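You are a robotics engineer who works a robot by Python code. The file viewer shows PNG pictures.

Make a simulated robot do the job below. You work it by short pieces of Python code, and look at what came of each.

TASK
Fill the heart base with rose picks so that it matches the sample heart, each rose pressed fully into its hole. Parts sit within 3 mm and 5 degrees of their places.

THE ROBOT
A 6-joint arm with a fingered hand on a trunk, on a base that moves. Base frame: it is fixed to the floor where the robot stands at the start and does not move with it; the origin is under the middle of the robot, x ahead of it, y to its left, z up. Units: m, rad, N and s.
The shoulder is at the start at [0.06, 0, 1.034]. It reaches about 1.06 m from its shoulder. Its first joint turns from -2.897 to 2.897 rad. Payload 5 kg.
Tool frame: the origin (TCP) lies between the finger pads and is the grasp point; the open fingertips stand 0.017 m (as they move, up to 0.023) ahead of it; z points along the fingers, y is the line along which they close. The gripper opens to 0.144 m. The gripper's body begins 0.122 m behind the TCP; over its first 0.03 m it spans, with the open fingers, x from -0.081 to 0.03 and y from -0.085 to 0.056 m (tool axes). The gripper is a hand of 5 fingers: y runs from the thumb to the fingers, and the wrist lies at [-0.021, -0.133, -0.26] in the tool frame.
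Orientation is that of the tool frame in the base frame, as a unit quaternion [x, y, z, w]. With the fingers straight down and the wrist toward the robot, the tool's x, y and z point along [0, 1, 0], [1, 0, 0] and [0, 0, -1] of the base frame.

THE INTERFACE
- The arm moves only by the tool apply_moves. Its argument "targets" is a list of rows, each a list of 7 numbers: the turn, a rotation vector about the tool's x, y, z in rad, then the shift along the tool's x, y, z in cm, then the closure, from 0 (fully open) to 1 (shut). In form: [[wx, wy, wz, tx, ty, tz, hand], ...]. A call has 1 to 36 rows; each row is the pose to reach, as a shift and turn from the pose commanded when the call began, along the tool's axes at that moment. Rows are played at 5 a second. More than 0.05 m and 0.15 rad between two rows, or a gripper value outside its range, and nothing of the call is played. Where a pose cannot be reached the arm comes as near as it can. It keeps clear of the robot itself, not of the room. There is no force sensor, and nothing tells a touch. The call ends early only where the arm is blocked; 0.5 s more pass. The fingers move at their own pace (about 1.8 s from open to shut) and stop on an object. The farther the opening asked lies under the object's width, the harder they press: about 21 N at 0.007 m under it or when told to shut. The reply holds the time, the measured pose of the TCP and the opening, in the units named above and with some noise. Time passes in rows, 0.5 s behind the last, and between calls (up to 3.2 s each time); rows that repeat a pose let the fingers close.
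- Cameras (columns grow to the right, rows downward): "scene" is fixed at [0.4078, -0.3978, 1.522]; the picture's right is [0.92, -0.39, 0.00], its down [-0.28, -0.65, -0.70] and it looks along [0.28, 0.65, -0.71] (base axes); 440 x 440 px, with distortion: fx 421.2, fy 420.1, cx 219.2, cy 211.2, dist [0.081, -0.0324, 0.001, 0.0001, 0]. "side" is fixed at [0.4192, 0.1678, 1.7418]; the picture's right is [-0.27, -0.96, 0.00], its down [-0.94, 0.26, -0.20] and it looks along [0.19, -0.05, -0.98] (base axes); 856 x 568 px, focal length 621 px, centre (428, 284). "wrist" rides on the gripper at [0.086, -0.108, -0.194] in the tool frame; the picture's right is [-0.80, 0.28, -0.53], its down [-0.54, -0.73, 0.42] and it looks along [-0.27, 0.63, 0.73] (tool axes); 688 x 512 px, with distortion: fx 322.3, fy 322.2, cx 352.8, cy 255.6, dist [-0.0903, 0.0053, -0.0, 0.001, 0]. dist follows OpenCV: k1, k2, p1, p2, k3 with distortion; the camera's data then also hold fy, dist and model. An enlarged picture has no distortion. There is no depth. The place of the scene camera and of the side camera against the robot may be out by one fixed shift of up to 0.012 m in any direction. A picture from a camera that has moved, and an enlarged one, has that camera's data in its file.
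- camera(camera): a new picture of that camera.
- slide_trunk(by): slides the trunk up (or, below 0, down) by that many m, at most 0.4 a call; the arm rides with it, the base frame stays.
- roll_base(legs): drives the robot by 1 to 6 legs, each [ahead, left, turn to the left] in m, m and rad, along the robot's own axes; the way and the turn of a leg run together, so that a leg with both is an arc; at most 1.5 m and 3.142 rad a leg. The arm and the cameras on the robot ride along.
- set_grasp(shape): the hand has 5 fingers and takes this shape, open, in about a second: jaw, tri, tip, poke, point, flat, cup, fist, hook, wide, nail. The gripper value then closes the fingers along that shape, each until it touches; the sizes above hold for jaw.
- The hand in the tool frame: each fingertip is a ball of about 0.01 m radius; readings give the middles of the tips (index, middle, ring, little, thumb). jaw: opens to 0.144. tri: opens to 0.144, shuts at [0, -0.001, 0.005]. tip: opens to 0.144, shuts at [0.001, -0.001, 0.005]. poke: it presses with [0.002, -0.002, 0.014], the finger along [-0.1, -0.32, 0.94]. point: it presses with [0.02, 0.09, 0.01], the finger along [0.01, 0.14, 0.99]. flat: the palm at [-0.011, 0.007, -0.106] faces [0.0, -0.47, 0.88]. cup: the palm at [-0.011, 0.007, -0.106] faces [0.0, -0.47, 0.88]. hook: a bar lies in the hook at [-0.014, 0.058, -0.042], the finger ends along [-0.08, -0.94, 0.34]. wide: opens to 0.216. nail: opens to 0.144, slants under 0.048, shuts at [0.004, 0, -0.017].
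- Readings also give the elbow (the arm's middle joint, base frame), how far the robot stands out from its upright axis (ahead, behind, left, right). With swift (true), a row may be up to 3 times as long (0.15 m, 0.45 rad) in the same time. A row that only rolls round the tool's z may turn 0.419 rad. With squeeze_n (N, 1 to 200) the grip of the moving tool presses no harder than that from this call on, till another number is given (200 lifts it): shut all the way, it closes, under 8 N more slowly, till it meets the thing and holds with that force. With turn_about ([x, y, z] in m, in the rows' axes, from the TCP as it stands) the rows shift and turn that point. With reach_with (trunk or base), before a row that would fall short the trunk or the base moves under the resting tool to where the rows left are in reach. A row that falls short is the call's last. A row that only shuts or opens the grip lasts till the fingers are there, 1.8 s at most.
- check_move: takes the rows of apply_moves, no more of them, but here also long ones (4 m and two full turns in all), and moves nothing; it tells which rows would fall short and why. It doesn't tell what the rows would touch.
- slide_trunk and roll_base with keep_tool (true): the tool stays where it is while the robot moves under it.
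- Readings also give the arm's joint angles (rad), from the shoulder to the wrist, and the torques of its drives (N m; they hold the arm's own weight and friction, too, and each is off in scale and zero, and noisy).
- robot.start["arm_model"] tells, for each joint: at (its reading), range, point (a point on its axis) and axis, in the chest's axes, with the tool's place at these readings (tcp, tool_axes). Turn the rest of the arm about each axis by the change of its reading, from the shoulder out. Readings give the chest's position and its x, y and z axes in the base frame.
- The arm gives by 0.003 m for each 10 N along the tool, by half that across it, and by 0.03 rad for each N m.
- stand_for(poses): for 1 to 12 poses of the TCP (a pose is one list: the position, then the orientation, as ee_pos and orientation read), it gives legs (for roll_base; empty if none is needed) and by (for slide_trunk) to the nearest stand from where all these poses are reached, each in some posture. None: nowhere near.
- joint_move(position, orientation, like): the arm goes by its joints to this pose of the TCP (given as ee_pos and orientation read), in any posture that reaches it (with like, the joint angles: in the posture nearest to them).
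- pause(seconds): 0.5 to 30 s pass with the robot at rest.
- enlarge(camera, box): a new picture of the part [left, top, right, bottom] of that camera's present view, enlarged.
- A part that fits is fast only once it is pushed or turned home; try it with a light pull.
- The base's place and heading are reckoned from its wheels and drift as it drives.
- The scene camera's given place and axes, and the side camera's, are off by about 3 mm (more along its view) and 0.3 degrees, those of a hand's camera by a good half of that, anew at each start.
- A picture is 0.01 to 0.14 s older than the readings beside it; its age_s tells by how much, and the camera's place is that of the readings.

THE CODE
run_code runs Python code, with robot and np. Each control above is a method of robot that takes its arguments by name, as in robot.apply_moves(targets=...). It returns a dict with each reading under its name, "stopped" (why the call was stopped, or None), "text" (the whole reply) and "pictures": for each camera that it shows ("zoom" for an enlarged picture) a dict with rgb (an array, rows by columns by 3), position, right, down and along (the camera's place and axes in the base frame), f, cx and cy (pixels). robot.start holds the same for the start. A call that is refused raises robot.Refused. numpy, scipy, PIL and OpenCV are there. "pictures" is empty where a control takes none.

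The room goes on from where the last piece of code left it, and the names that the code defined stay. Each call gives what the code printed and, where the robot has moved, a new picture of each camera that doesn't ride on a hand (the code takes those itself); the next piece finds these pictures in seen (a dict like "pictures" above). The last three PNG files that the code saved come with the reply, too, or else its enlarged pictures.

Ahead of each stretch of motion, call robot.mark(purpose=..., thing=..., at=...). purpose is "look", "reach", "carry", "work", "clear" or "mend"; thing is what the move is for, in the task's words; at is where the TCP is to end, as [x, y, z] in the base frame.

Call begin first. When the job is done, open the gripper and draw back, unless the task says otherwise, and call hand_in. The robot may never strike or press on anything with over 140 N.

Request:
begin()

```text
The code runs in /workdir/runs/start0.
time_s: 0.0
ee_pos: [0.4824, -0.1977, 0.9886]
orientation: [0.707, 0.707, 0.0, 0.001]
finger_gap: 0.1437
shape: jaw
fingertips: [[0.0092, 0.0814, 0.0056], [-0.0158, 0.0824, 0.0061], [-0.0384, 0.0835, 0.0009], [-0.0617, 0.0793, -0.0258], [0.0002, -0.0824, 0.0029]]
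joint angles: [0.649, -0.183, 0.0, 2.194, 0.403, 0.798, -1.25]
joint torques: [0.57, -21.81, 0.41, -16.06, 1.79, -0.55, 0.11]
elbow: [0.0391, 0.0174, 1.388]
trunk travel left (down, up): [-0.443, 0.147]
robot x, y, heading: [0.0017, -0.0052, -0.001]
stands out: [0.59, 0.319, 0.319, 0.319]
chest position: [-0.0, 0.0003, 1.0342]
chest axes: [[1.0, 0.0, -0.0004], [0.0, 1.0, 0.0], [0.0004, 0.0, 1.0]]
at 0 s; pictures: scene, side
```

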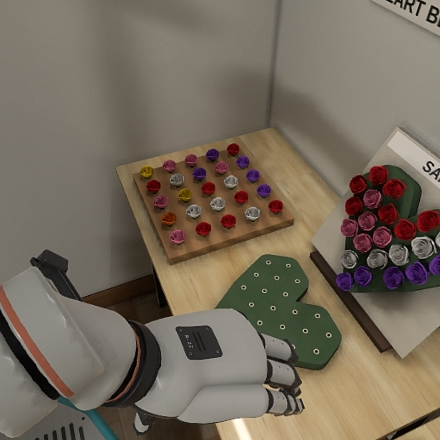

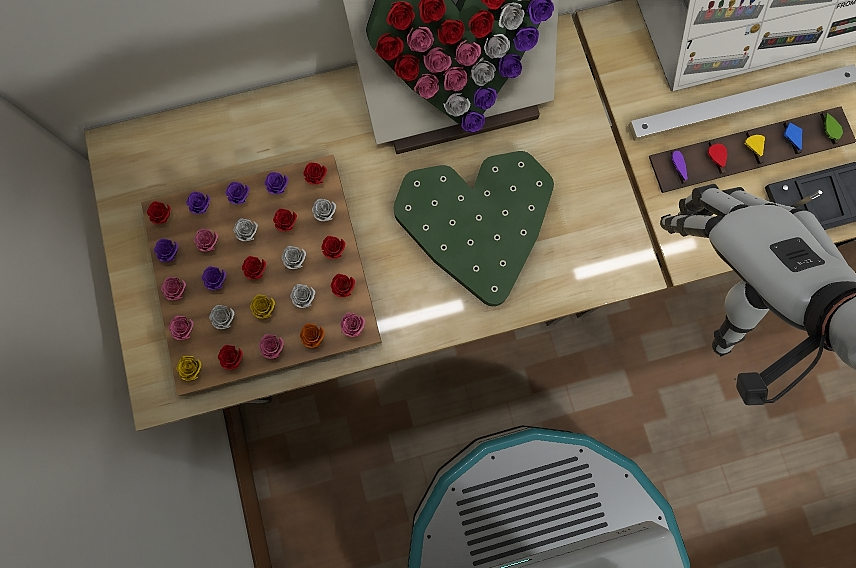

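```python
from PIL import Image
import json
print({k:(v if k!='pictures' else list(v.keys())) for k,v in robot.start.items()})
for k,p in robot.start['pictures'].items():
    print(k,{kk:vv for kk,vv in p.items() if kk!='rgb'})
def save(p,name):
    Image.fromarray(np.asarray(p['rgb']).astype(np.uint8)).save(name)
r=robot.enlarge(camera='side',box=[340,0,580,160]); z_sample=r['pictures']['zoom']; save(z_sample,'sample_side.png')
print(r['text']); print({kk:vv for kk,vv in z_sample.items() if kk!='rgb'}, z_sample['rgb'].shape)
r=robot.enlarge(camera='side',box=[380,135,570,315]); z_heart=r['pictures']['zoom']; save(z_heart,'heart_side.png')
r=robot.enlarge(camera='side',box=[130,145,390,405]); z_rack=r['pictures']['zoom']; save(z_rack,'rack_side.png')
```

```text
{'stopped': None, 'text': 'time_s: 0.0\nee_pos: [0.4824, -0.1977, 0.9886]\norientation: [0.707, 0.707, 0.0, 0.001]\nfinger_gap: 0.1437\nshape: jaw\nfingertips: [[0.0092, 0.0814, 0.0056], [-0.0158, 0.0824, 0.0061], [-0.0384, 0.0835, 0.0009], [-0.0617, 0.0793, -0.0258], [0.0002, -0.0824, 0.0029]]\njoint angles: [0.649, -0.183, 0.0, 2.194, 0.403, 0.798, -1.25]\njoint torques: [0.57, -21.81, 0.41, -16.06, 1.79, -0.55, 0.11]\nelbow: [0.0391, 0.0174, 1.388]\ntrunk travel left (down, up): [-0.443, 0.147]\nrobot x, y, heading: [0.0017, -0.0052, -0.001]\nstands out: [0.59, 0.319, 0.319, 0.319]\nchest position: [-0.0, 0.0003, 1.0342]\nchest axes: [[1.0, 0.0, -0.0004], [0.0, 1.0, 0.0], [0.0004, 0.0, 1.0]]', 'time_s': 0.0, 'ee_pos': [0.4824, -0.1977, 0.9886], 'orientation': [0.707, 0.707, 0.0, 0.001], 'finger_gap': 0.1437, 'shape': 'jaw', 'fingertips': [[0.0092, 0.0814, 0.0056], [-0.0158, 0.0824, 0.0061], [-0.0384, 0.0835, 0.0009], [-0.0617, 0.0793, -0.0258], [0.0002, -0.0824, 0.0029]], 'joint angles': [0.649, -0.183, 0.0,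 2.194, 0.403, 0.798, -1.25], 'joint torques': [0.57, -21.81, 0.41, -16.06, 1.79, -0.55, 0.11], 'elbow': [0.0391, 0.0174, 1.388], 'trunk travel left (down, up)': [-0.443, 0.147], 'robot x, y, heading': [0.0017, -0.0052, -0.001], 'stands out': [0.59, 0.319, 0.319, 0.319], 'chest position': [-0.0, 0.0003, 1.0342], 'chest axes': [[1.0, 0.0, -0.0004], [0.0, 1.0, 0.0], [0.0004, 0.0, 1.0]], 'pictures': ['scene', 'wrist', 'side'], 'arm_model': {'at': [0.64891, -0.18291, 0.0, 2.19388, 0.40369, 0.79727, -1.24913], 'range': [[-2.86234, 2.86234], [-1.46608, 2.05949], [0.0, 0.0], [0.03491, 2.56563], [-2.86234, 2.86234], [-2.86234, 2.86234], [-3.00197, 3.00197]], 'point': [[0.0597, 0.0, -0.1714], [0.0596, 0.0, 0.0003], [0.0442, 0.0117, 0.1046], [0.0389, 0.0157, 0.3552], [0.1468, -0.0662, 0.3347], [0.348, -0.2187, 0.216], [0.3901, -0.2187, 0.1601]], 'axis': [[0.0004, 0.0, -1.0], [0.6043, 0.7967, 0.0002], [0.0, 0.0, 0.0], [0.6043, 0.7967, 0.0002], [0.721, -0.5468, -0.4257], [0.9572, 0.2734, 0.095], [0.6019, -0.0003, -0.7986]], 'slides': [False, False, False, False, False, False, False], 'tcp': [0.4813, -0.1975, -0.0442], 'tool_axes': [[0.0003, 1.0, -0.0001], [1.0, -0.0003, 0.0001], [0.0001, -0.0001, -1.0]]}}
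scene {'position': array([ 0.4078, -0.3978,  1.522 ]), 'right': array([ 0.9203, -0.3913,  0.    ]), 'down': array([-0.2783, -0.6546, -0.7029]), 'along': array([ 0.275 ,  0.6469, -0.7113]), 'f': 421.2, 'cx': 219.2, 'cy': 211.2, 'fy': 420.1, 'dist': array([ 0.081 , -0.0324,  0.001 ,  0.0001,  0.    ]), 'model': 'radial', 'age_s': 0.049}
wrist {'position': array([ 0.3734, -0.1108,  1.1843]), 'right': array([ 0.2842, -0.7967,  0.5336]), 'down': array([-0.7265, -0.5421, -0.4223]), 'along': array([ 0.6256, -0.2676, -0.7328]), 'f': 322.3, 'cx': 352.8, 'cy': 255.6, 'fy': 322.2, 'dist': array([-0.0903,  0.0053, -0.    ,  0.001 ,  0.    ]), 'model': 'radial', 'age_s': 0.026}
side {'position': array([0.4192, 0.1678, 1.7418]), 'right': array([-0.2665, -0.9638,  0.    ]), 'down': array([-0.945 ,  0.2613, -0.1966]), 'along': array([ 0.1895, -0.0524, -0.9805]), 'f': 620.6, 'cx': 428.0, 'cy': 284.0, 'age_s': 0.088}
3.55 times; it has an f, cx and cy of its own
{'position': array([0.4192, 0.1678, 1.7418]), 'right': array([-0.2665, -0.9638,  0.    ]), 'down': array([-0.945 ,  0.2613, -0.1966]), 'along': array([ 0.1895, -0.0524, -0.9805]), 'f': 2203.0, 'cx': 314.4, 'cy': 1008.2, 'age_s': 0.088} (568, 856, 3)
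at 0 s; pictures: sample_side.png, heart_side.png, rack_side.png
```

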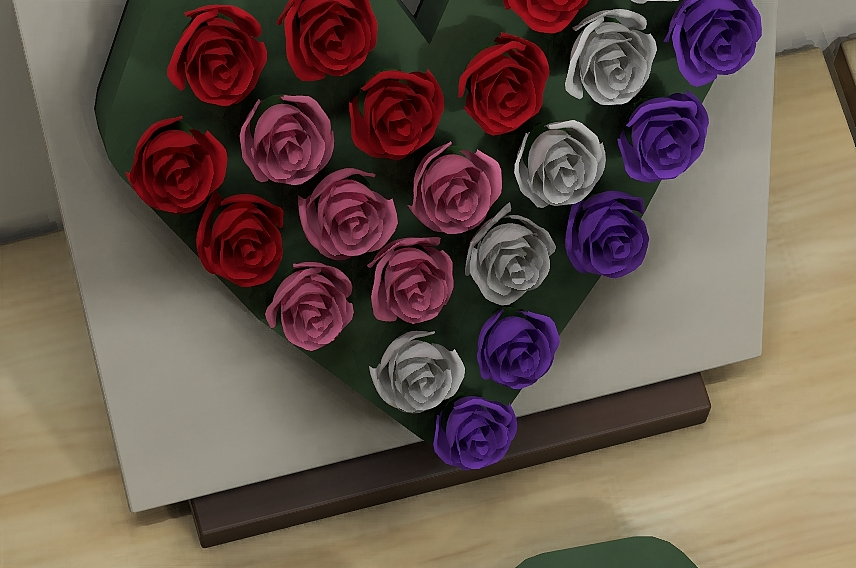

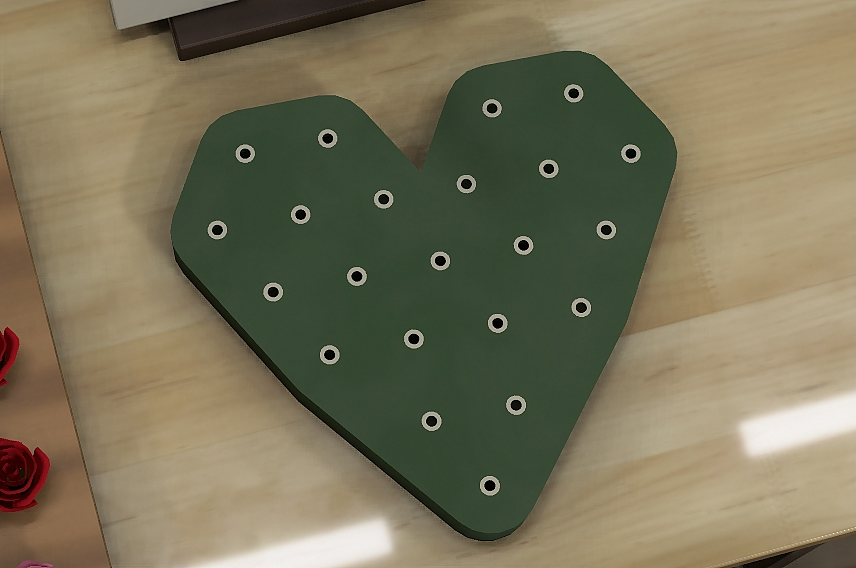

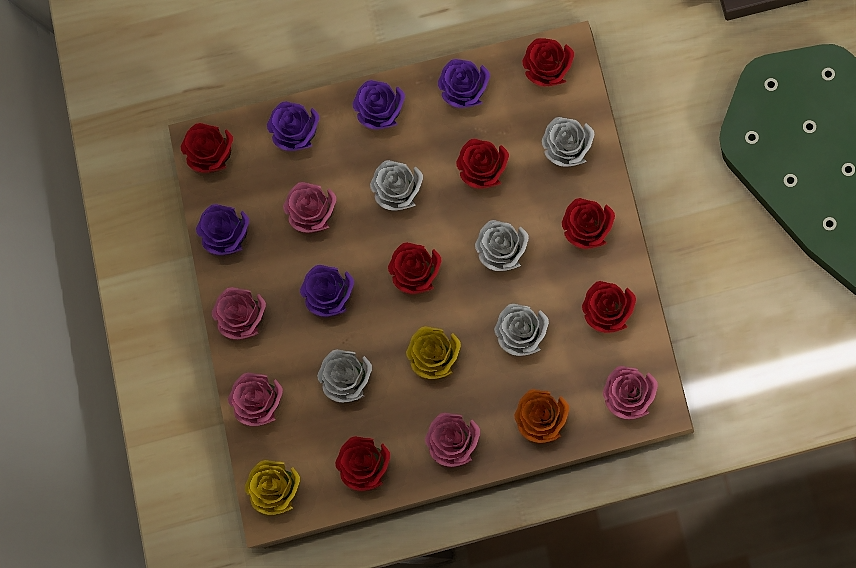

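```python
r=robot.enlarge(camera='scene',box=[300,130,440,320]); zs_sample=r['pictures']['zoom']; save(zs_sample,'sample_scene.png')
r=robot.enlarge(camera='scene',box=[125,125,305,275]); zs_rack=r['pictures']['zoom']; save(zs_rack,'rack_scene.png')
r=robot.camera(camera='wrist'); w0=r['pictures']['wrist']; save(w0,'wrist0.png')
```

```text
at 0 s; pictures: sample_scene.png, rack_scene.png, wrist0.png
```

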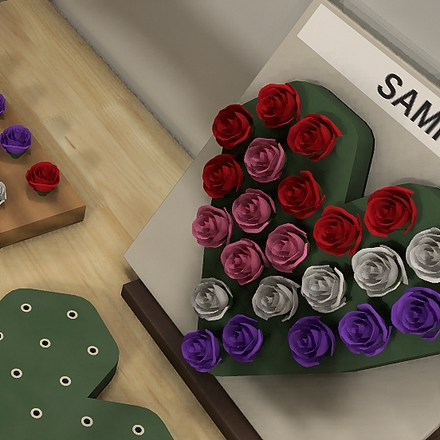

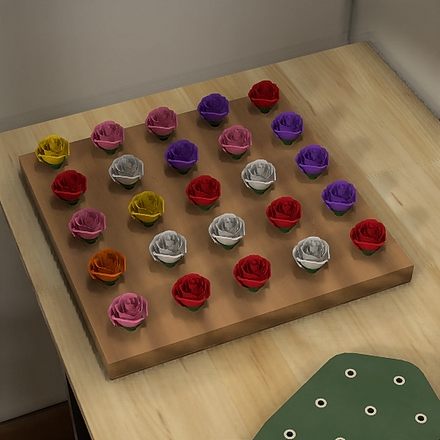

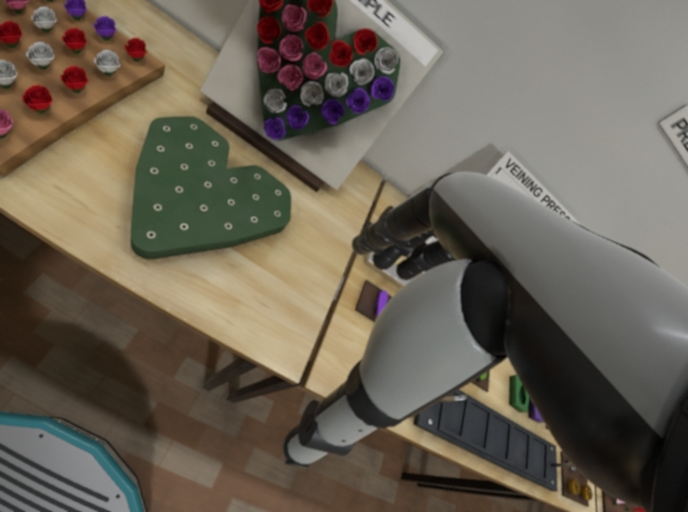

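```python
r=robot.enlarge(camera='wrist',box=[230,0,430,160]); zw_sample=r['pictures']['zoom']; save(zw_sample,'sample_wrist.png')
r=robot.enlarge(camera='wrist',box=[110,105,310,270]); zw_heart=r['pictures']['zoom']; save(zw_heart,'heart_wrist.png')
r=robot.enlarge(camera='scene',box=[205,240,355,390]); zs_heart=r['pictures']['zoom']; save(zs_heart,'heart_scene.png')
```

```text
at 0 s; pictures: sample_wrist.png, heart_wrist.png, heart_scene.png
```

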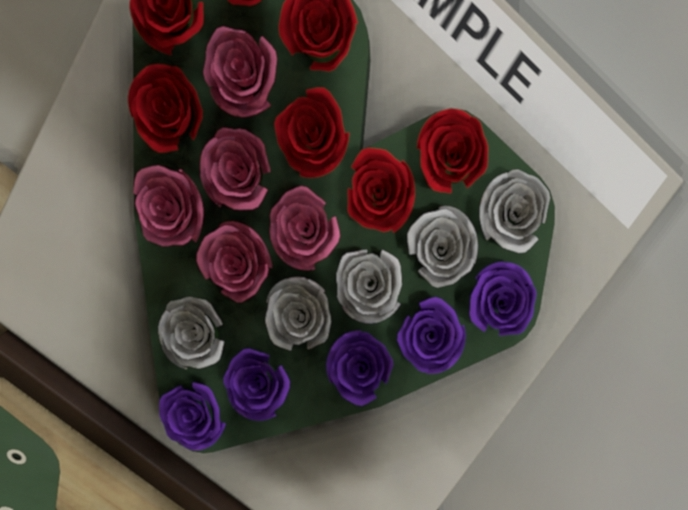

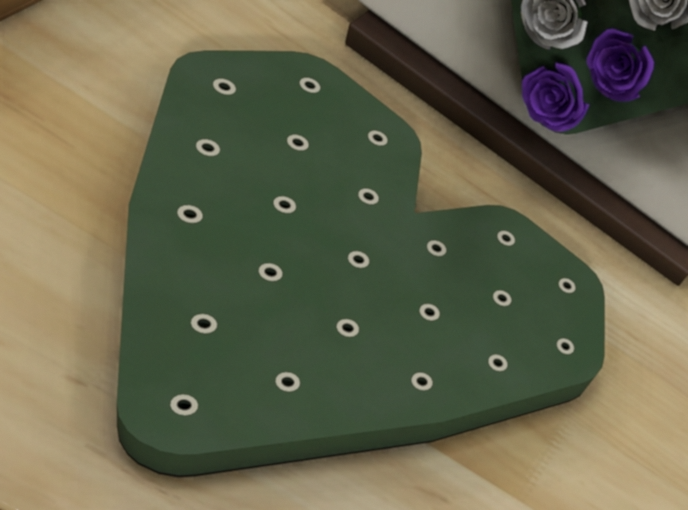

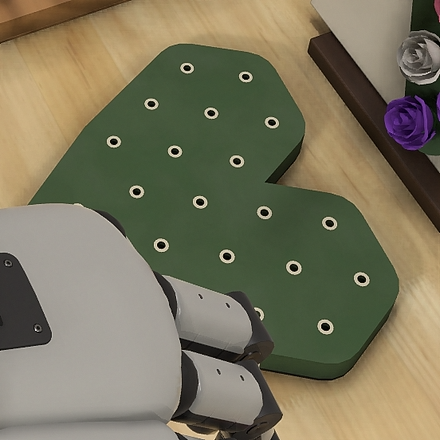

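```python
import cv2
from scipy import ndimage as ndi
from scipy.optimize import least_squares
from scipy.spatial.transform import Rotation as Rot
def ray(p,uv):
    uv=np.atleast_2d(np.array(uv,float))
    f=p['f']; fy=p.get('fy',f)
    if 'dist' in p and p['dist'] is not None:
        K=np.array([[f,0,p['cx']],[0,fy,p['cy']],[0,0,1]])
        n=cv2.undistortPoints(uv.reshape(-1,1,2),K,np.array(p['dist'])).reshape(-1,2)
    else:
        n=np.c_[(uv[:,0]-p['cx'])/f,(uv[:,1]-p['cy'])/fy]
    d=n[:,:1]*p['right']+n[:,1:]*p['down']+p['along']
    return d/np.linalg.norm(d,axis=1,keepdims=True)
def proj(p,X):
    X=np.atleast_2d(X)-p['position']
    z=X@p['along']; x=X@p['right']/z; y=X@p['down']/z
    if 'dist' in p and p['dist'] is not None:
        k1,k2,p1,p2,k3=p['dist']; r2=x*x+y*y; s=1+k1*r2+k2*r2**2+k3*r2**3
        x,y=x*s+2*p1*x*y+p2*(r2+2*x*x), y*s+p1*(r2+2*y*y)+2*p2*x*y
    return np.c_[p['f']*x+p['cx'],p.get('fy',p['f'])*y+p['cy']]
def onz(p,uv,z):
    d=ray(p,uv); t=(z-p['position'][2])/d[:,2]
    return p['position']+d*t[:,None]
def tri(obs):
    A=np.zeros((3,3));b=np.zeros(3)
    for p,uv in obs:
        d=ray(p,uv)[0]; M=np.eye(3)-np.outer(d,d); A+=M; b+=M@p['position']
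    X=np.linalg.solve(A,b)
    return X,[np.linalg.norm(np.cross(X-p['position'],ray(p,uv)[0])) for p,uv in obs]
def ringc(p,uv,R=16):
    im=np.asarray(p['rgb']).astype(float)
    u,v=int(round(uv[0])),int(round(uv[1]))
    sub=im[v-R:v+R+1,u-R:u+R+1,0]
    bg=np.median(np.r_[sub[0],sub[-1],sub[:,0],sub[:,-1]]); hi=np.percentile(sub,97)
    big=cv2.resize(sub,None,fx=4,fy=4,interpolation=cv2.INTER_CUBIC)
    m=ndi.binary_fill_holes(big>(bg+hi)/2)
    l,n=ndi.label(m); k=np.argmax(ndi.sum(m,l,range(1,n+1)))+1
    cy,cx=ndi.center_of_mass(l==k)
    return np.array([u-R+(cx+.5)/4-.5,v-R+(cy+.5)/4-.5]), np.sqrt((l==k).sum()/np.pi)/4
hs=[(245,153),(327,138),(492,108),(574,93),(217,230),(300,214),(383,199),(466,184),(548,168),(631,153),(273,292),(357,276),(440,260),(523,245),(606,230),(330,354),(414,338),(498,323),(581,307),(431,421),(516,405),(490,485)]
hw=[(310,85),(377,138),(506,238),(567,285),(224,87),(298,142),(368,196),(436,248),(502,298),(565,346),(208,147),(285,204),(358,259),(429,312),(497,362),(190,213),(270,272),(347,327),(421,381),(204,323),(287,381),(184,404)]
hc={0:(246,77),1:(272,122),2:(329,223),3:(361,279),4:(187,68),5:(211,113),6:(237,161),7:(264,213),8:(294,268),9:(325,327),10:(151,104),11:(175,151),12:(200,202),13:(227,256),15:(114,142),16:(137,191),17:(161,245)}
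HS=np.array([ringc(z_heart,u)[0] for u in hs]); HW=np.array([ringc(zw_heart,u,20)[0] for u in hw]); HC={k:ringc(zs_heart,u,13)[0] for k,u in hc.items()}
np.set_printoptions(precision=4,suppress=True,linewidth=160)
for i in range(22):
    a=tri([(z_heart,HS[i]),(zw_heart,HW[i])])
    s=''
    if i in HC:
        b=tri([(z_heart,HS[i]),(zs_heart,HC[i])]); s=f'{b[0]} {b[1][0]:.4f}'
    print(i,a[0],round(a[1][0],4),'|',s)
print(ringc(z_heart,hs[12]),z_heart['f'])
r=robot.enlarge(camera='scene',box=[160,195,240,270]); zs_r1=r['pictures']['zoom']; save(zs_r1,'a.png')
r=robot.enlarge(camera='wrist',box=[20,30,170,140]); zw_r1=r['pictures']['zoom']; save(zw_r1,'b.png')
r=robot.enlarge(camera='side',box=[260,260,390,365]); zd_r1=r['pictures']['zoom']; save(zd_r1,'c.png')
```

```text
0 [0.7858 0.085  0.7438] 0.0017 | [0.785  0.0862 0.7443] 0.0006
1 [0.7821 0.04   0.744 ] 0.0017 | [0.7818 0.0411 0.7438] 0.0008
2 [ 0.7745 -0.0501  0.7447] 0.0015 | [ 0.7754 -0.0494  0.743 ] 0.0012
3 [ 0.7707 -0.0949  0.7451] 0.0015 | [ 0.7723 -0.0947  0.7424] 0.0014
4 [0.7485 0.1107 0.7435] 0.0017 | [0.7473 0.1118 0.7441] 0.0004
5 [0.7448 0.0656 0.7438] 0.0017 | [0.7441 0.0667 0.7437] 0.0005
6 [0.741  0.0205 0.7441] 0.0016 | [0.7409 0.0215 0.7433] 0.0007
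7 [ 0.7372 -0.0245  0.7445] 0.0016 | [ 0.7377 -0.0238  0.7429] 0.0009
8 [ 0.7335 -0.0695  0.7449] 0.0015 | [ 0.7345 -0.069   0.7423] 0.0011
9 [ 0.7296 -0.1143  0.7454] 0.0014 | [ 0.7313 -0.1144  0.7417] 0.0013
10 [0.7075 0.0912 0.7436] 0.0017 | [0.7064 0.0923 0.7435] 0.0003
11 [0.7037 0.0461 0.7439] 0.0016 | [0.7032 0.0471 0.7431] 0.0005
12 [0.7    0.001  0.7442] 0.0016 | [0.6999 0.0019 0.7427] 0.0007
13 [ 0.6962 -0.044   0.7447] 0.0015 | [ 0.6967 -0.0434  0.7422] 0.0009
14 [ 0.6924 -0.0889  0.7451] 0.0015 | 
15 [0.6665 0.0717 0.7436] 0.0017 | [0.6655 0.0727 0.743 ] 0.0002
16 [0.6627 0.0266 0.744 ] 0.0016 | [0.6622 0.0275 0.7426] 0.0004
17 [ 0.659  -0.0184  0.7444] 0.0016 | [ 0.659  -0.0177  0.7421] 0.0006
18 [ 0.6552 -0.0634  0.7448] 0.0015 | 
19 [0.6178 0.0301 0.7437] 0.0016 | 
20 [ 0.614  -0.0149  0.7442] 0.0016 | 
21 [0.5768 0.0107 0.7437] 0.0016 | 
(array([439.8793, 260.4166]), np.float64(9.515212464858678)) 1958.2
at 0 s; pictures: a.png, b.png, c.png
```

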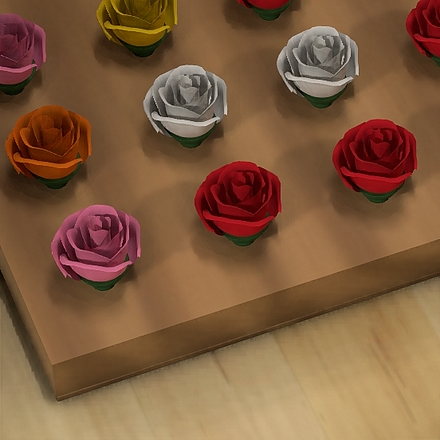

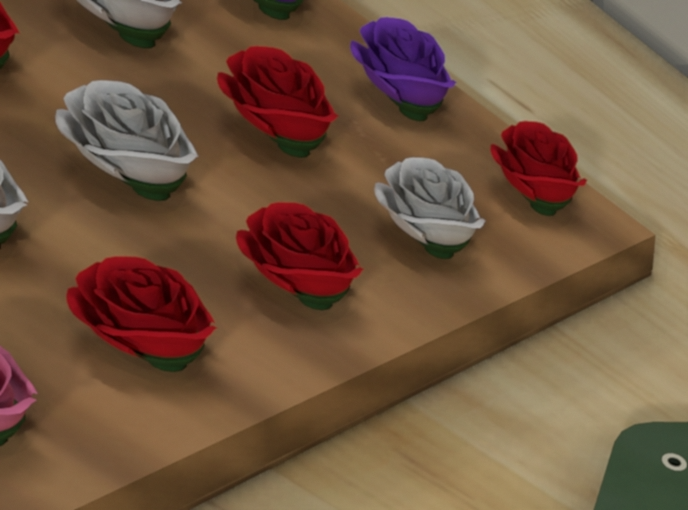

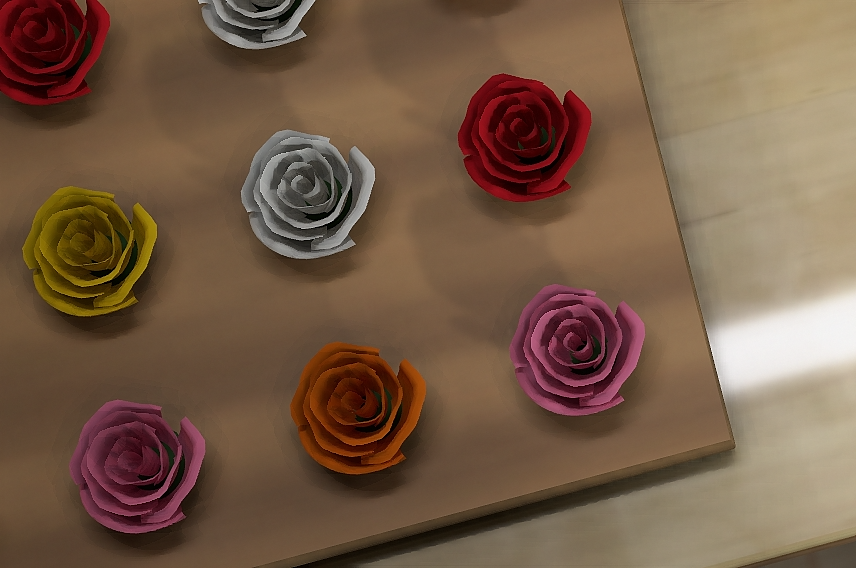

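```python
# rack corners
print('rack far-right top', tri([(z_rack,(589,21)),(zs_rack,(413,265))]), tri([(z_rack,(589,21)),(zw_r1,(655,236))]))
print('rack near-right top', tri([(zd_r1,(733,441)),(zs_r1,(52,363))]))
print('rack near-right bottom', tri([(zd_r1,(735,448)),(zs_r1,(57,401))]))
print('rack near-left top', tri([(z_rack,(246,540)),(zs_rack,(18,156))]))
X=tri([(z_rack,(589,21)),(zw_r1,(655,236))])[0]
for dz in [0,.018,.02,.022,.024,.026]: print(dz,proj(zw_r1,X-[0,0,dz]),proj(zs_rack,X-[0,0,dz]))
# rose centre tops
print('pink', tri([(zd_r1,(571,342)),(zs_r1,(100,232))]))
print('red', tri([(zd_r1,(519,129)),(zs_r1,(243,187))]))
print('white', tri([(zd_r1,(302,186)),(zs_r1,(189,91))]))
# sample roses
for n,a,b in [('tip',(476,432),(199,352)),('p2',(518,348),(241,337)),('w',(417,372),(211,299)),('pk',(312,305),(211,226)),('r4',(178,165),(231,125)),('pu18',(607,235),(311,339)),('pu14',(665,135),(366,329)),('r0',(218,55),(277,103))]:
    print(n,tri([(z_sample,a),(zs_sample,b)]))
print('bar left',tri([(z_sample,(190,502)),(zs_sample,(137,281))]),tri([(z_sample,(200,535)),(zs_sample,(122,285))]))
r=robot.enlarge(camera='wrist',box=[50,50,130,110]); zw_r2=r['pictures']['zoom']; save(zw_r2,'b.png')
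print(zw_r2['f'])
```

```text
rack far-right top (array([0.8721, 0.2097, 0.7462]), [np.float64(0.0002836337414377143), np.float64(0.0002836337414377146)]) (array([0.8747, 0.2087, 0.7428]), [np.float64(0.0017071671702758692), np.float64(0.001707167170275761)])
rack near-right top (array([0.5409, 0.212 , 0.7442]), [np.float64(5.5358712495977786e-05), np.float64(5.535871249615604e-05)])
rack near-right bottom (array([0.5416, 0.2132, 0.7162]), [np.float64(0.000533626322668066), np.float64(0.0005336263226679019)])
rack near-left top (array([0.5453, 0.5455, 0.7423]), [np.float64(0.004562638135442369), np.float64(0.004562638135442216)])
0 [[651.1884 235.9098]] [[414.9337 267.2372]]
0.018 [[648.8659 264.6835]] [[412.7583 279.0184]]
0.02 [[648.6146 267.7978]] [[412.5197 280.3103]]
0.022 [[648.3645 270.896 ]] [[412.2818 281.5989]]
0.024 [[648.1157 273.9783]] [[412.0444 282.8841]]
0.026 [[647.8682 277.0448]] [[411.8077 284.1659]]
pink (array([0.5776, 0.2488, 0.7736]), [np.float64(0.00024593547150890296), np.float64(0.0002459354715088297)])
red (array([0.643 , 0.2481, 0.7748]), [np.float64(0.00018196962465404548), np.float64(0.00018196962465411758)])
white (array([0.643 , 0.3135, 0.7742]), [np.float64(0.00036822113953600564), np.float64(0.00036822113953614914)])
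tip (array([ 0.8442, -0.0272,  0.7956]), [np.float64(0.00021130340105979858), np.float64(0.0002113034010595033)])
p2 (array([ 0.8611, -0.0487,  0.8356]), [np.float64(0.001221864609668279), np.float64(0.001221864609668194)])
w (array([ 0.8635, -0.0026,  0.8327]), [np.float64(0.0013240563577209131), np.float64(0.0013240563577207175)])
pk (array([0.883 , 0.0406, 0.8773]), [np.float64(0.0007766434391822638), np.float64(0.000776643439182478)])
r4 (array([0.9178, 0.0863, 0.948 ]), [np.float64(0.0007262382157472985), np.float64(0.0007262382157475819)])
pu18 (array([ 0.8844, -0.0922,  0.8744]), [np.float64(0.002659253248807318), np.float64(0.002659253248807376)])
pu14 (array([ 0.9025, -0.1182,  0.9106]), [np.float64(0.0026282218154369172), np.float64(0.002628221815436599)])
r0 (array([0.9367, 0.0631, 0.9847]), [np.float64(0.0014303141698944828), np.float64(0.0014303141698944384)])
bar left (array([0.8749, 0.1051, 0.7318]), [np.float64(0.0003190944300674393), np.float64(0.00031909443006770445)]) (array([0.856 , 0.1049, 0.7344]), [np.float64(0.000538786729517165), np.float64(0.0005387867295171835)])
1921.5
at 0 s; pictures: b.png
```

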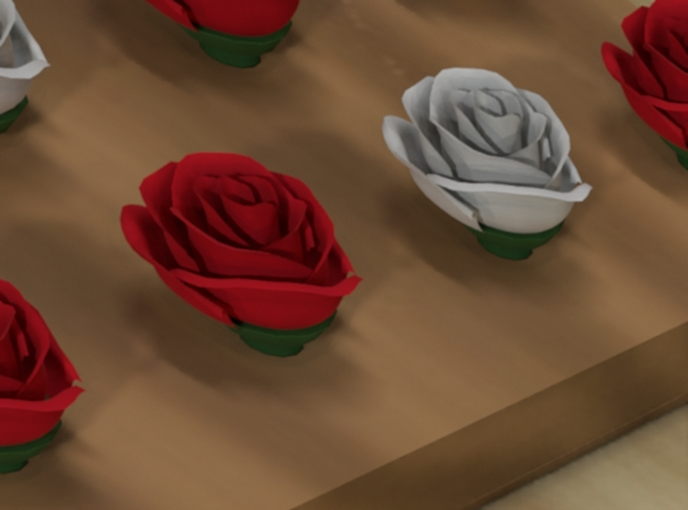

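```python
am=robot.start['arm_model']
AT=np.array(am['at']);AX=np.array(am['axis']);PT=np.array(am['point']);RG=np.array(am['range'])
T0=np.eye(4);T0[:3,:3]=np.array(am['tool_axes']).T;T0[:3,3]=am['tcp']
JI=[0,1,3,4,5,6]
def fk(q,allp=False):
    T=np.eye(4);ps=[]
    for i in JI:
        ps.append(T[:3,:3]@PT[i]+T[:3,3])
        R=Rot.from_rotvec(AX[i]/np.linalg.norm(AX[i])*(q[i]-AT[i])).as_matrix()
        M=np.eye(4);M[:3,:3]=R;M[:3,3]=PT[i]-R@PT[i];T=T@M
    return (T@T0,ps) if allp else T@T0
Rdown=np.array([[0,1,0],[1,0,0],[0,0,-1.]]).T
def Ryaw(deg): return Rot.from_euler('z',deg,degrees=True).as_matrix()@Rdown
def ik(p,R,q0):
    def f(x):
        q=q0.copy();q[JI]=x;T=fk(q)
        return np.r_[T[:3,3]-p,0.3*Rot.from_matrix(T[:3,:3]@R.T).as_rotvec()]
    s=least_squares(f,np.clip(q0[JI],RG[JI,0]+1e-3,RG[JI,1]-1e-3),bounds=(RG[JI,0],RG[JI,1]))
    q=q0.copy();q[JI]=s.x
    return q,np.linalg.norm(s.fun),np.linalg.svd(s.jac)[1][-1]
print(onz(robot.start['pictures']['side'],[(135,430),(666,288),(86,128),(380,355)],0.72))
print(onz(robot.start['pictures']['side'],[(252,567),(226,410)],0.0))
tests=[((0.786,0.085,0.77),-5),((0.771,-0.095,0.77),-5),((0.73,-0.114,0.77),-5),((0.577,0.01,0.77),-5),((0.577,0.01,0.83),-5),((0.838,0.509,0.77),30),((0.838,0.509,0.83),30),((0.838,0.249,0.77),30),((0.578,0.249,0.77),30),((0.578,0.44,0.77),30),((0.786,0.085,0.77),55),((0.786,0.085,0.77),-65)]
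for b in [(0,0,1.034),(0.08,0.08,1.034),(0.10,0.0,1.034),(0.08,0.15,1.034)]:
    print(b)
    for p,y in tests:
        q,e,s=ik(np.array(p)-b,Ryaw(y),AT.copy()); print('  ',p,y,q[JI].round(2),round(e,4),round(s,3))
```

```text
[[ 0.5118  0.6297  0.72  ]
 [ 0.5037 -0.2697  0.72  ]
 [ 1.049   0.6211  0.72  ]
 [ 0.5231  0.2208  0.72  ]]
[[0.1493 0.7213 0.    ]
 [0.5632 0.7044 0.    ]]
(0, 0, 1.034)
   (0.786, 0.085, 0.77) -5 [-0.13  0.72  1.57  2.66 -0.28 -2.36] 0.0 0.034
   (0.771, -0.095, 0.77) -5 [ 0.18  0.7   1.61  0.24  0.22 -0.42] 0.0 0.028
   (0.73, -0.114, 0.77) -5 [ 0.23  0.62  1.76  0.56  0.17 -0.75] 0.0 0.021
   (0.577, 0.01, 0.77) -5 [-0.    0.29  2.31  0.5  -0.14 -0.36] 0.0 0.016
   (0.577, 0.01, 0.83) -5 [-0.    0.14  2.3  -0.78  0.09  0.81] 0.0 0.01
   (0.838, 0.509, 0.77) 30 [-0.56  1.47  0.21 -0.27  0.9  -0.18] 0.0213 0.0
   (0.838, 0.509, 0.83) 30 [-0.56  1.4   0.21 -0.3   0.99 -0.21] 0.0224 0.0
   (0.838, 0.249, 0.77) 30 [-0.24  0.99  1.1   0.25  0.54 -0.72] 0.0 0.063
   (0.578, 0.249, 0.77) 30 [-0.38  0.41  2.12  1.85  0.11 -2.02] 0.0 0.011
   (0.578, 0.44, 0.77) 30 [-0.71  0.61  1.77  2.44 -0.19 -2.2 ] 0.0 0.022
   (0.786, 0.085, 0.77) 55 [ 0.05  0.91  1.24  0.56  0.92 -1.78] 0.0 0.081
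   (0.786, 0.085, 0.77) -65 [-0.29  0.94  1.18  2.74 -1.25 -0.97] 0.0 0.084
(0.08, 0.08, 1.034)
   (0.786, 0.085, 0.77) -5 [ 0.01  0.54  1.89  2.51 -0.09 -2.4 ] 0.0 0.011
   (0.771, -0.095, 0.77) -5 [ 0.36  0.58  1.83  0.94  0.22 -1.26] 0.0 0.024
   (0.73, -0.114, 0.77) -5 [ 0.42  0.52  1.94  1.18  0.24 -1.57] 0.0 0.025
   (0.577, 0.01, 0.77) -5 [ 0.26  0.15  2.52  2.54  0.23 -2.8 ] 0.0 0.025
   (0.577, 0.01, 0.83) -5 [ 0.26 -0.03  2.51  1.29  0.12 -1.49] 0.0 0.012
   (0.838, 0.509, 0.77) 30 [-0.53  0.96  1.14 -0.12  0.46 -0.11] 0.0 0.061
   (0.838, 0.509, 0.83) 30 [-0.53  0.88  1.13 -0.15  0.56 -0.14] 0.0 0.075
   (0.838, 0.249, 0.77) 30 [-0.14  0.73  1.56  0.67  0.38 -1.15] 0.0 0.043
   (0.578, 0.249, 0.77) 30 [-0.25  0.21  2.43  2.16  0.24 -2.52] 0.0 0.026
   (0.578, 0.44, 0.77) 30 [-0.69  0.39  2.16  1.2  -0.12 -1.01] 0.0 0.013
   (0.786, 0.085, 0.77) 55 [ 0.2   0.73  1.56  0.66  0.91 -2.03] 0.0 0.091
   (0.786, 0.085, 0.77) -65 [-0.2   0.69  1.63  2.54 -1.01 -0.93] 0.0 0.099
(0.1, 0.0, 1.034)
   (0.786, 0.085, 0.77) -5 [-0.15  0.51  1.94  1.97 -0.18 -1.69] 0.0 0.018
   (0.771, -0.095, 0.77) -5 [ 0.22  0.49  1.98  1.18  0.1  -1.33] 0.0 0.01
   (0.73, -0.114, 0.77) -5 [ 0.28  0.43  2.09  1.66  0.13 -1.87] 0.0 0.014
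   (0.577, 0.01, 0.77) -5 [-0.    0.11  2.57  0.38 -0.19 -0.21] 0.0108 0.021
   (0.577, 0.01, 0.83) -5 [-0.   -0.09  2.57 -0.93  0.08  0.96] 0.0064 0.008
   (0.838, 0.509, 0.77) 30 [-0.67  1.01  1.09  2.86 -0.45 -2.55] 0.0242 0.053
   (0.838, 0.509, 0.83) 30 [-0.64  0.98  0.95 -0.3   0.66  0.03] 0.0 0.069
   (0.838, 0.249, 0.77) 30 [-0.28  0.72  1.57  0.53  0.3  -0.87] 0.0 0.036
   (0.578, 0.249, 0.77) 30 [-0.48  0.23  2.4  -0.15 -0.16  0.19] 0.0 0.019
   (0.578, 0.44, 0.77) 30 [-0.85  0.47  2.02  1.78 -0.23 -1.41] 0.0 0.023
   (0.786, 0.085, 0.77) 55 [ 0.06  0.66  1.68  0.77  0.78 -1.98] 0.0 0.082
   (0.786, 0.085, 0.77) -65 [-0.34  0.7   1.62  2.61 -1.11 -0.82] 0.0 0.103
(0.08, 0.15, 1.034)
   (0.786, 0.085, 0.77) -5 [ 0.14  0.55  1.88  0.45  0.09 -0.53] 0.0 0.011
   (0.771, -0.095, 0.77) -5 [ 0.47  0.64  1.72  0.86  0.33 -1.32] 0.0 0.036
   (0.73, -0.114, 0.77) -5 [ 0.54  0.58  1.82  1.01  0.35 -1.54] 0.0 0.037
   (0.577, 0.01, 0.77) -5 [ 0.46  0.2   2.45  1.99  0.29 -2.45] 0.0 0.03
   (0.577, 0.01, 0.83) -5 [ 0.46  0.03  2.43  1.24  0.26 -1.66] 0.0 0.028
   (0.838, 0.509, 0.77) 30 [-0.43  0.87  1.31  0.08  0.37 -0.33] 0.0 0.049
   (0.838, 0.509, 0.83) 30 [-0.43  0.78  1.3   0.01  0.48 -0.32] 0.0 0.063
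   (0.838, 0.249, 0.77) 30 [-0.02  0.72  1.58  0.76  0.45 -1.36] 0.0 0.049
   (0.578, 0.249, 0.77) 30 [-0.04  0.19  2.46  1.81  0.35 -2.4 ] 0.0 0.035
   (0.578, 0.44, 0.77) 30 [-0.55  0.31  2.29  0.19 -0.11 -0.12] 0.0 0.014
   (0.786, 0.085, 0.77) 55 [ 0.31  0.77  1.49  0.58  1.01 -2.1 ] 0.0 0.095
   (0.786, 0.085, 0.77) -65 [-0.08  0.67  1.67  2.46 -0.92 -1.01] 0.0 0.093
at 0 s; pictures: none, as the robot has not moved
```

```python
tests=[((0.786,0.085,0.77),-35),((0.771,-0.095,0.77),-35),((0.7485,0.11,0.77),-5),((0.73,-0.114,0.77),-5),((0.577,0.01,0.77),-5),((0.577,0.01,0.83),-5),((0.838,0.509,0.77),30),((0.838,0.509,0.83),30),((0.838,0.249,0.77),25),((0.578,0.249,0.77),25),((0.578,0.44,0.77),30)]
res=[]
for bx in [0.04,0.07,0.10,0.13]:
  for by in [0.08,0.14,0.2]:
    for bz in [0.98,0.92,0.86,0.80]:
        o=[ik(np.array(p)-(bx,by,bz),Ryaw(y),AT.copy()) for p,y in tests]
        res.append((min(s for q,e,s in o),max(e for q,e,s in o),bx,by,bz,max(q[3] for q,e,s in o),min(q[3] for q,e,s in o),min(q[5] for q,e,s in o)))
for r_ in sorted(res,reverse=True)[:16]: print(np.round(r_,3))
b=(0.10,0.14,0.86)
for p,y in tests:
    q,e,s=ik(np.array(p)-b,Ryaw(y),AT.copy()); print('  ',p,y,q[JI].round(2),round(e,4),round(s,3))
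```

```text
[0.064 0.    0.1   0.14  0.8   2.307 1.039 0.607]
[0.063 0.    0.07  0.2   0.8   2.234 1.016 0.61 ]
[0.063 0.    0.13  0.14  0.8   2.378 1.184 0.607]
[0.061 0.    0.1   0.2   0.8   2.309 1.171 0.613]
[0.061 0.    0.07  0.14  0.8   2.232 0.861 0.604]
[0.06  0.    0.13  0.2   0.8   2.38  1.305 0.623]
[0.059 0.    0.1   0.08  0.8   2.342 0.847 0.629]
[0.059 0.    0.13  0.08  0.8   2.409 1.019 0.618]
[0.058 0.    0.04  0.2   0.8   2.155 0.823 0.614]
[0.05  0.    0.04  0.14  0.86  2.243 0.827 0.435]
[0.049 0.    0.04  0.2   0.86  2.245 0.988 0.438]
[0.048 0.    0.07  0.14  0.86  2.326 1.02  0.426]
[0.046 0.    0.1   0.14  0.86  2.405 1.174 0.424]
[0.046 0.    0.07  0.2   0.86  2.327 1.154 0.427]
[0.046 0.    0.13  0.14  0.86  2.481 1.307 0.432]
[0.045 0.    0.07  0.08  0.86  2.367 0.824 0.443]
   (0.786, 0.085, 0.77) -35 [-0.01  0.25  1.82 -0.83  0.72  0.88] 0.0 0.08
   (0.771, -0.095, 0.77) -35 [ 0.34  0.29  1.76 -0.49  0.56  0.38] 0.0 0.066
   (0.7485, 0.11, 0.77) -5 [ 0.09  0.13  1.98 -0.11  0.45 -0.11] 0.0 0.053
   (0.73, -0.114, 0.77) -5 [ 0.54  0.26  1.8   0.38  0.63 -1.01] 0.0 0.073
   (0.577, 0.01, 0.77) -5 [ 0.46 -0.26  2.39  0.38  0.53 -0.91] 0.0 0.054
   (0.577, 0.01, 0.83) -5 [ 0.46 -0.34  2.29  0.21  0.71 -0.81] 0.0 0.068
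   (0.838, 0.509, 0.77) 30 [-0.46  0.63  1.27 -0.11  0.7  -0.29] 0.0 0.088
   (0.838, 0.509, 0.83) 30 [-0.46  0.59  1.17 -0.16  0.85 -0.32] 0.0 0.084
   (0.838, 0.249, 0.77) 25 [-0.06  0.42  1.59  0.26  0.66 -0.84] 0.0 0.077
   (0.578, 0.249, 0.77) 25 [-0.11 -0.29  2.4   0.34  0.52 -0.82] 0.0 0.051
   (0.578, 0.44, 0.77) 30 [-0.6  -0.08  2.21 -0.24  0.42  0.07] 0.0 0.046
at 0 s; pictures: none, as the robot has not moved
```

```python
# fit of the heart lattice in the side picture
Hs=onz(z_heart,HS,0.744)
def lattice(pitch=0.045):
    h=pitch*np.sqrt(3)/2
    L=[]
    for c in [2,1,-1,-2]: L.append((2*h,c*pitch))
    for c in [2.5,1.5,.5,-.5,-1.5,-2.5]: L.append((h,c*pitch))
    for c in [2,1,0,-1,-2]: L.append((0,c*pitch))
    for c in [1.5,.5,-.5,-1.5]: L.append((-h,c*pitch))
    for c in [.5,-.5]: L.append((-h-pitch,c*pitch))
    L.append((-2*h-pitch,0))
    return np.array(L)
L=lattice()
def simfit(A,B):
    a=A[:,0]+1j*A[:,1];b=B[:,0]+1j*B[:,1]
    s=np.vdot(a-a.mean(),b-b.mean())/np.vdot(a-a.mean(),a-a.mean());t=b.mean()-s*a.mean()
    return abs(s),np.degrees(np.angle(s)),t,(b-(s*a+t))*1000
print(simfit(L,Hs))
# rack pictures
rackz=[]
for box in [[140,180,290,280],[230,150,380,250],[150,285,300,385],[240,255,390,355],[170,225,320,325]]:
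    rackz.append(robot.enlarge(camera='side',box=box)['pictures']['zoom'])
save(rackz[0],'a.png'); save(rackz[3],'b.png')
hz=robot.enlarge(camera='side',box=[440,185,520,245])['pictures']['zoom']; save(hz,'c.png'); print(hz['f'])
```

```text
(np.float64(1.0060846175445157), np.float64(-4.454878079227997), np.complex128(0.6989496561667914+0.0022249583499542942j), array([ 0.2672-0.1102j,  0.2479-0.0212j,  0.1975+0.1166j,  0.1564+0.2602j,  0.1801-0.1599j,  0.1525-0.0958j,  0.1154-0.0315j,  0.0628+0.0419j,  0.0268+0.1751j,
        0.0013+0.2828j,  0.0151-0.1501j, -0.02  -0.1038j, -0.0574-0.023j , -0.0792+0.0656j, -0.0933+0.1752j, -0.1196-0.1564j, -0.1704-0.0952j, -0.1913+0.0078j,
       -0.1903+0.0842j, -0.1153-0.1219j, -0.1327-0.0264j, -0.2534-0.114j ]))
5874.5
at 0 s; pictures: a.png, b.png, c.png
```

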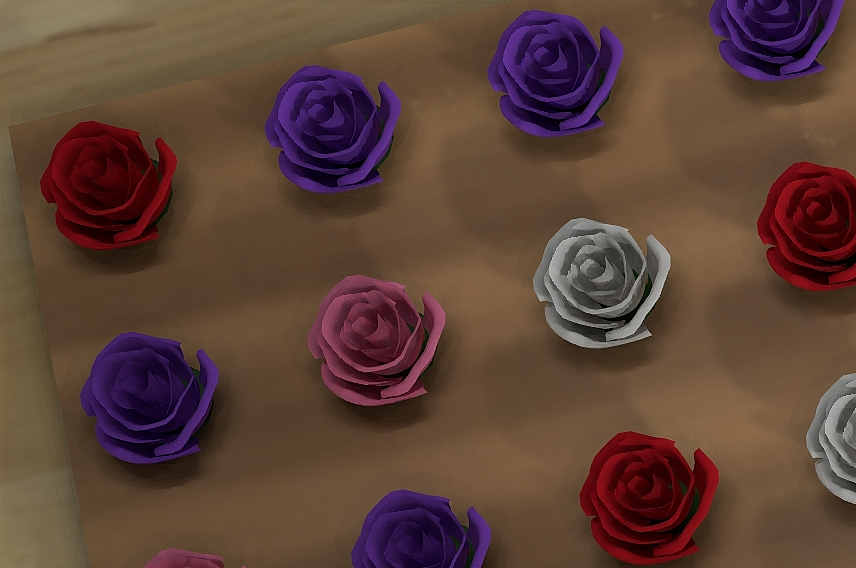

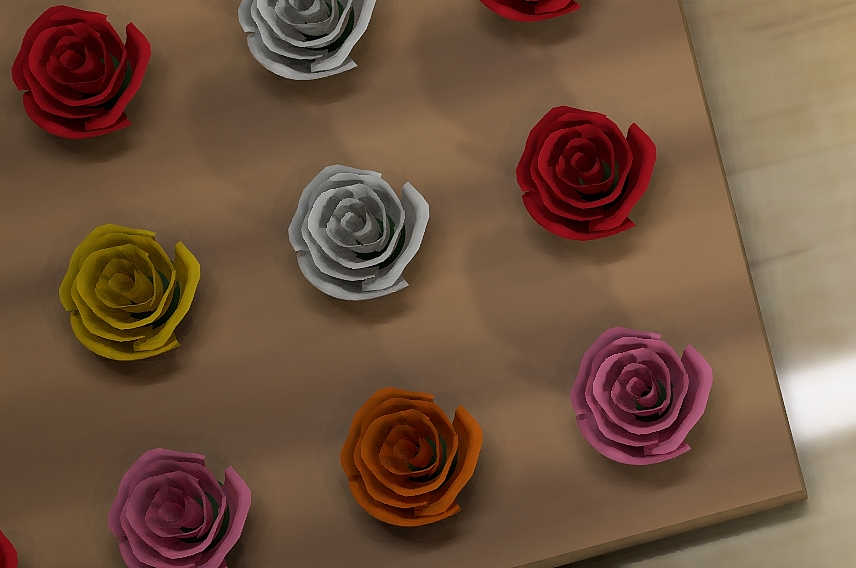

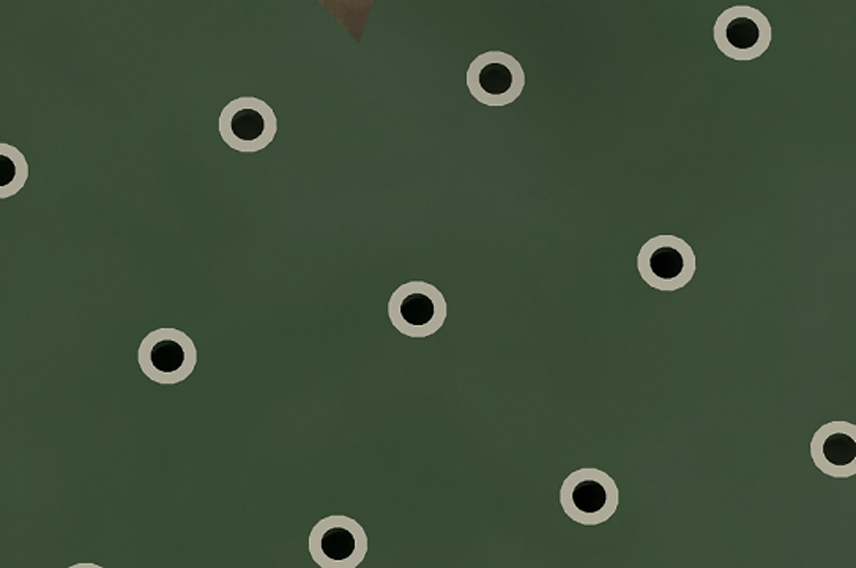

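```python
im=np.asarray(z_rack['rgb']).astype(float)
cen=[[(272,487),(361,463),(452,439),(540,415),(629,392)],[(254,399),(343,376),(432,352),(520,329),(608,305)],[(238,313),(326,290),(413,267),(500,244),(587,221)],[(222,229),(309,207),(395,184),(481,162),(566,140)],[(206,147),(292,125),(378,103),(463,82),(547,60)]]
P=np.array([onz(z_rack,cen[i][4-j],0.766)[0] for i in range(5) for j in range(5)])
G=np.array([(0.065*i,0.065*j) for i in range(5) for j in range(5)])
print(simfit(G,P)[:3], np.abs(simfit(G,P)[3]).max())
COL=[['pink','orange','pink','red','yellow'],['red','white','yellow','white','pink'],['red','white','red','purple','pink'],['white','red','white','pink','purple'],['red','purple','purple','purple','red']]
PAT=['red','red','red','white','red','pink','red','red','white','purple','red','pink','pink','white','purple','pink','pink','white','purple','white','purple','purple']
robot.mark(purpose='reach',thing='white rose pick',at=[0.772,0.248,0.77])
r=robot.set_grasp(shape='tip'); print(r['text'])
zt=robot.enlarge(camera='side',box=[620,160,856,400])['pictures']['zoom']; save(zt,'a.png')
zt2=robot.enlarge(camera='scene',box=[100,240,340,440])['pictures']['zoom']; save(zt2,'b.png')
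wt=robot.camera(camera='wrist')['pictures']['wrist']; save(wt,'c.png'); r_tip=r
r=robot.roll_base(legs=[[0.08,0.14,0]]); print(r['text'])
```

```text
(np.float64(1.0115177985313784), np.float64(-0.29952049304501316), np.complex128(0.5772867815128971+0.24887393213542341j)) 0.6939418291022182
time_s: 0.9
ee_pos: [0.4822, -0.1977, 0.9888]
orientation: [0.708, 0.707, 0.0, 0.001]
finger_gap: 0.1402
shape: tip
fingertips: [[0.0, 0.0765, 0.0067], [-0.0127, -0.0046, -0.0603], [-0.0358, -0.0097, -0.0754], [-0.0525, -0.0129, -0.0793], [0.0002, -0.0824, 0.0029]]
joint angles: [0.649, -0.185, 0.0, 2.196, 0.403, 0.796, -1.248]
joint torques: [0.46, -20.96, -0.03, -15.86, 1.69, -0.51, 0.12]
elbow: [0.0391, 0.0174, 1.388]
trunk travel left (down, up): [-0.443, 0.147]
robot x, y, heading: [0.0017, -0.0052, -0.001]
stands out: [0.571, 0.319, 0.319, 0.319]
chest position: [-0.0001, 0.0003, 1.0342]
chest axes: [[1.0, 0.0, -0.0003], [0.0, 1.0, 0.0], [0.0003, 0.0, 1.0]]
time_s: 2.4
ee_pos: [0.5619, -0.0601, 0.9883]
orientation: [0.708, 0.707, -0.001, 0.0]
finger_gap: 0.1402
shape: tip
fingertips: [[0.0, 0.0765, 0.0067], [-0.0129, -0.0055, -0.0662], [-0.0365, -0.0101, -0.0784], [-0.0523, -0.0106, -0.087], [0.0002, -0.0824, 0.0029]]
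joint angles: [0.649, -0.182, 0.0, 2.194, 0.401, 0.796, -1.248]
joint torques: [0.54, -21.58, 0.32, -15.69, 1.75, -0.43, 0.14]
elbow: [0.1189, 0.1549, 1.3904]
trunk travel left (down, up): [-0.443, 0.147]
robot x, y, heading: [0.0806, 0.1386, 0.003]
stands out: [0.571, 0.319, 0.319, 0.319]
chest position: [0.0804, 0.1393, 1.0336]
chest axes: [[1.0, -0.0021, -0.0001], [0.0021, 1.0, 0.0005], [0.0001, -0.0005, 1.0]]
at 2 s; pictures: scene, side, a.png, b.png, c.png
```

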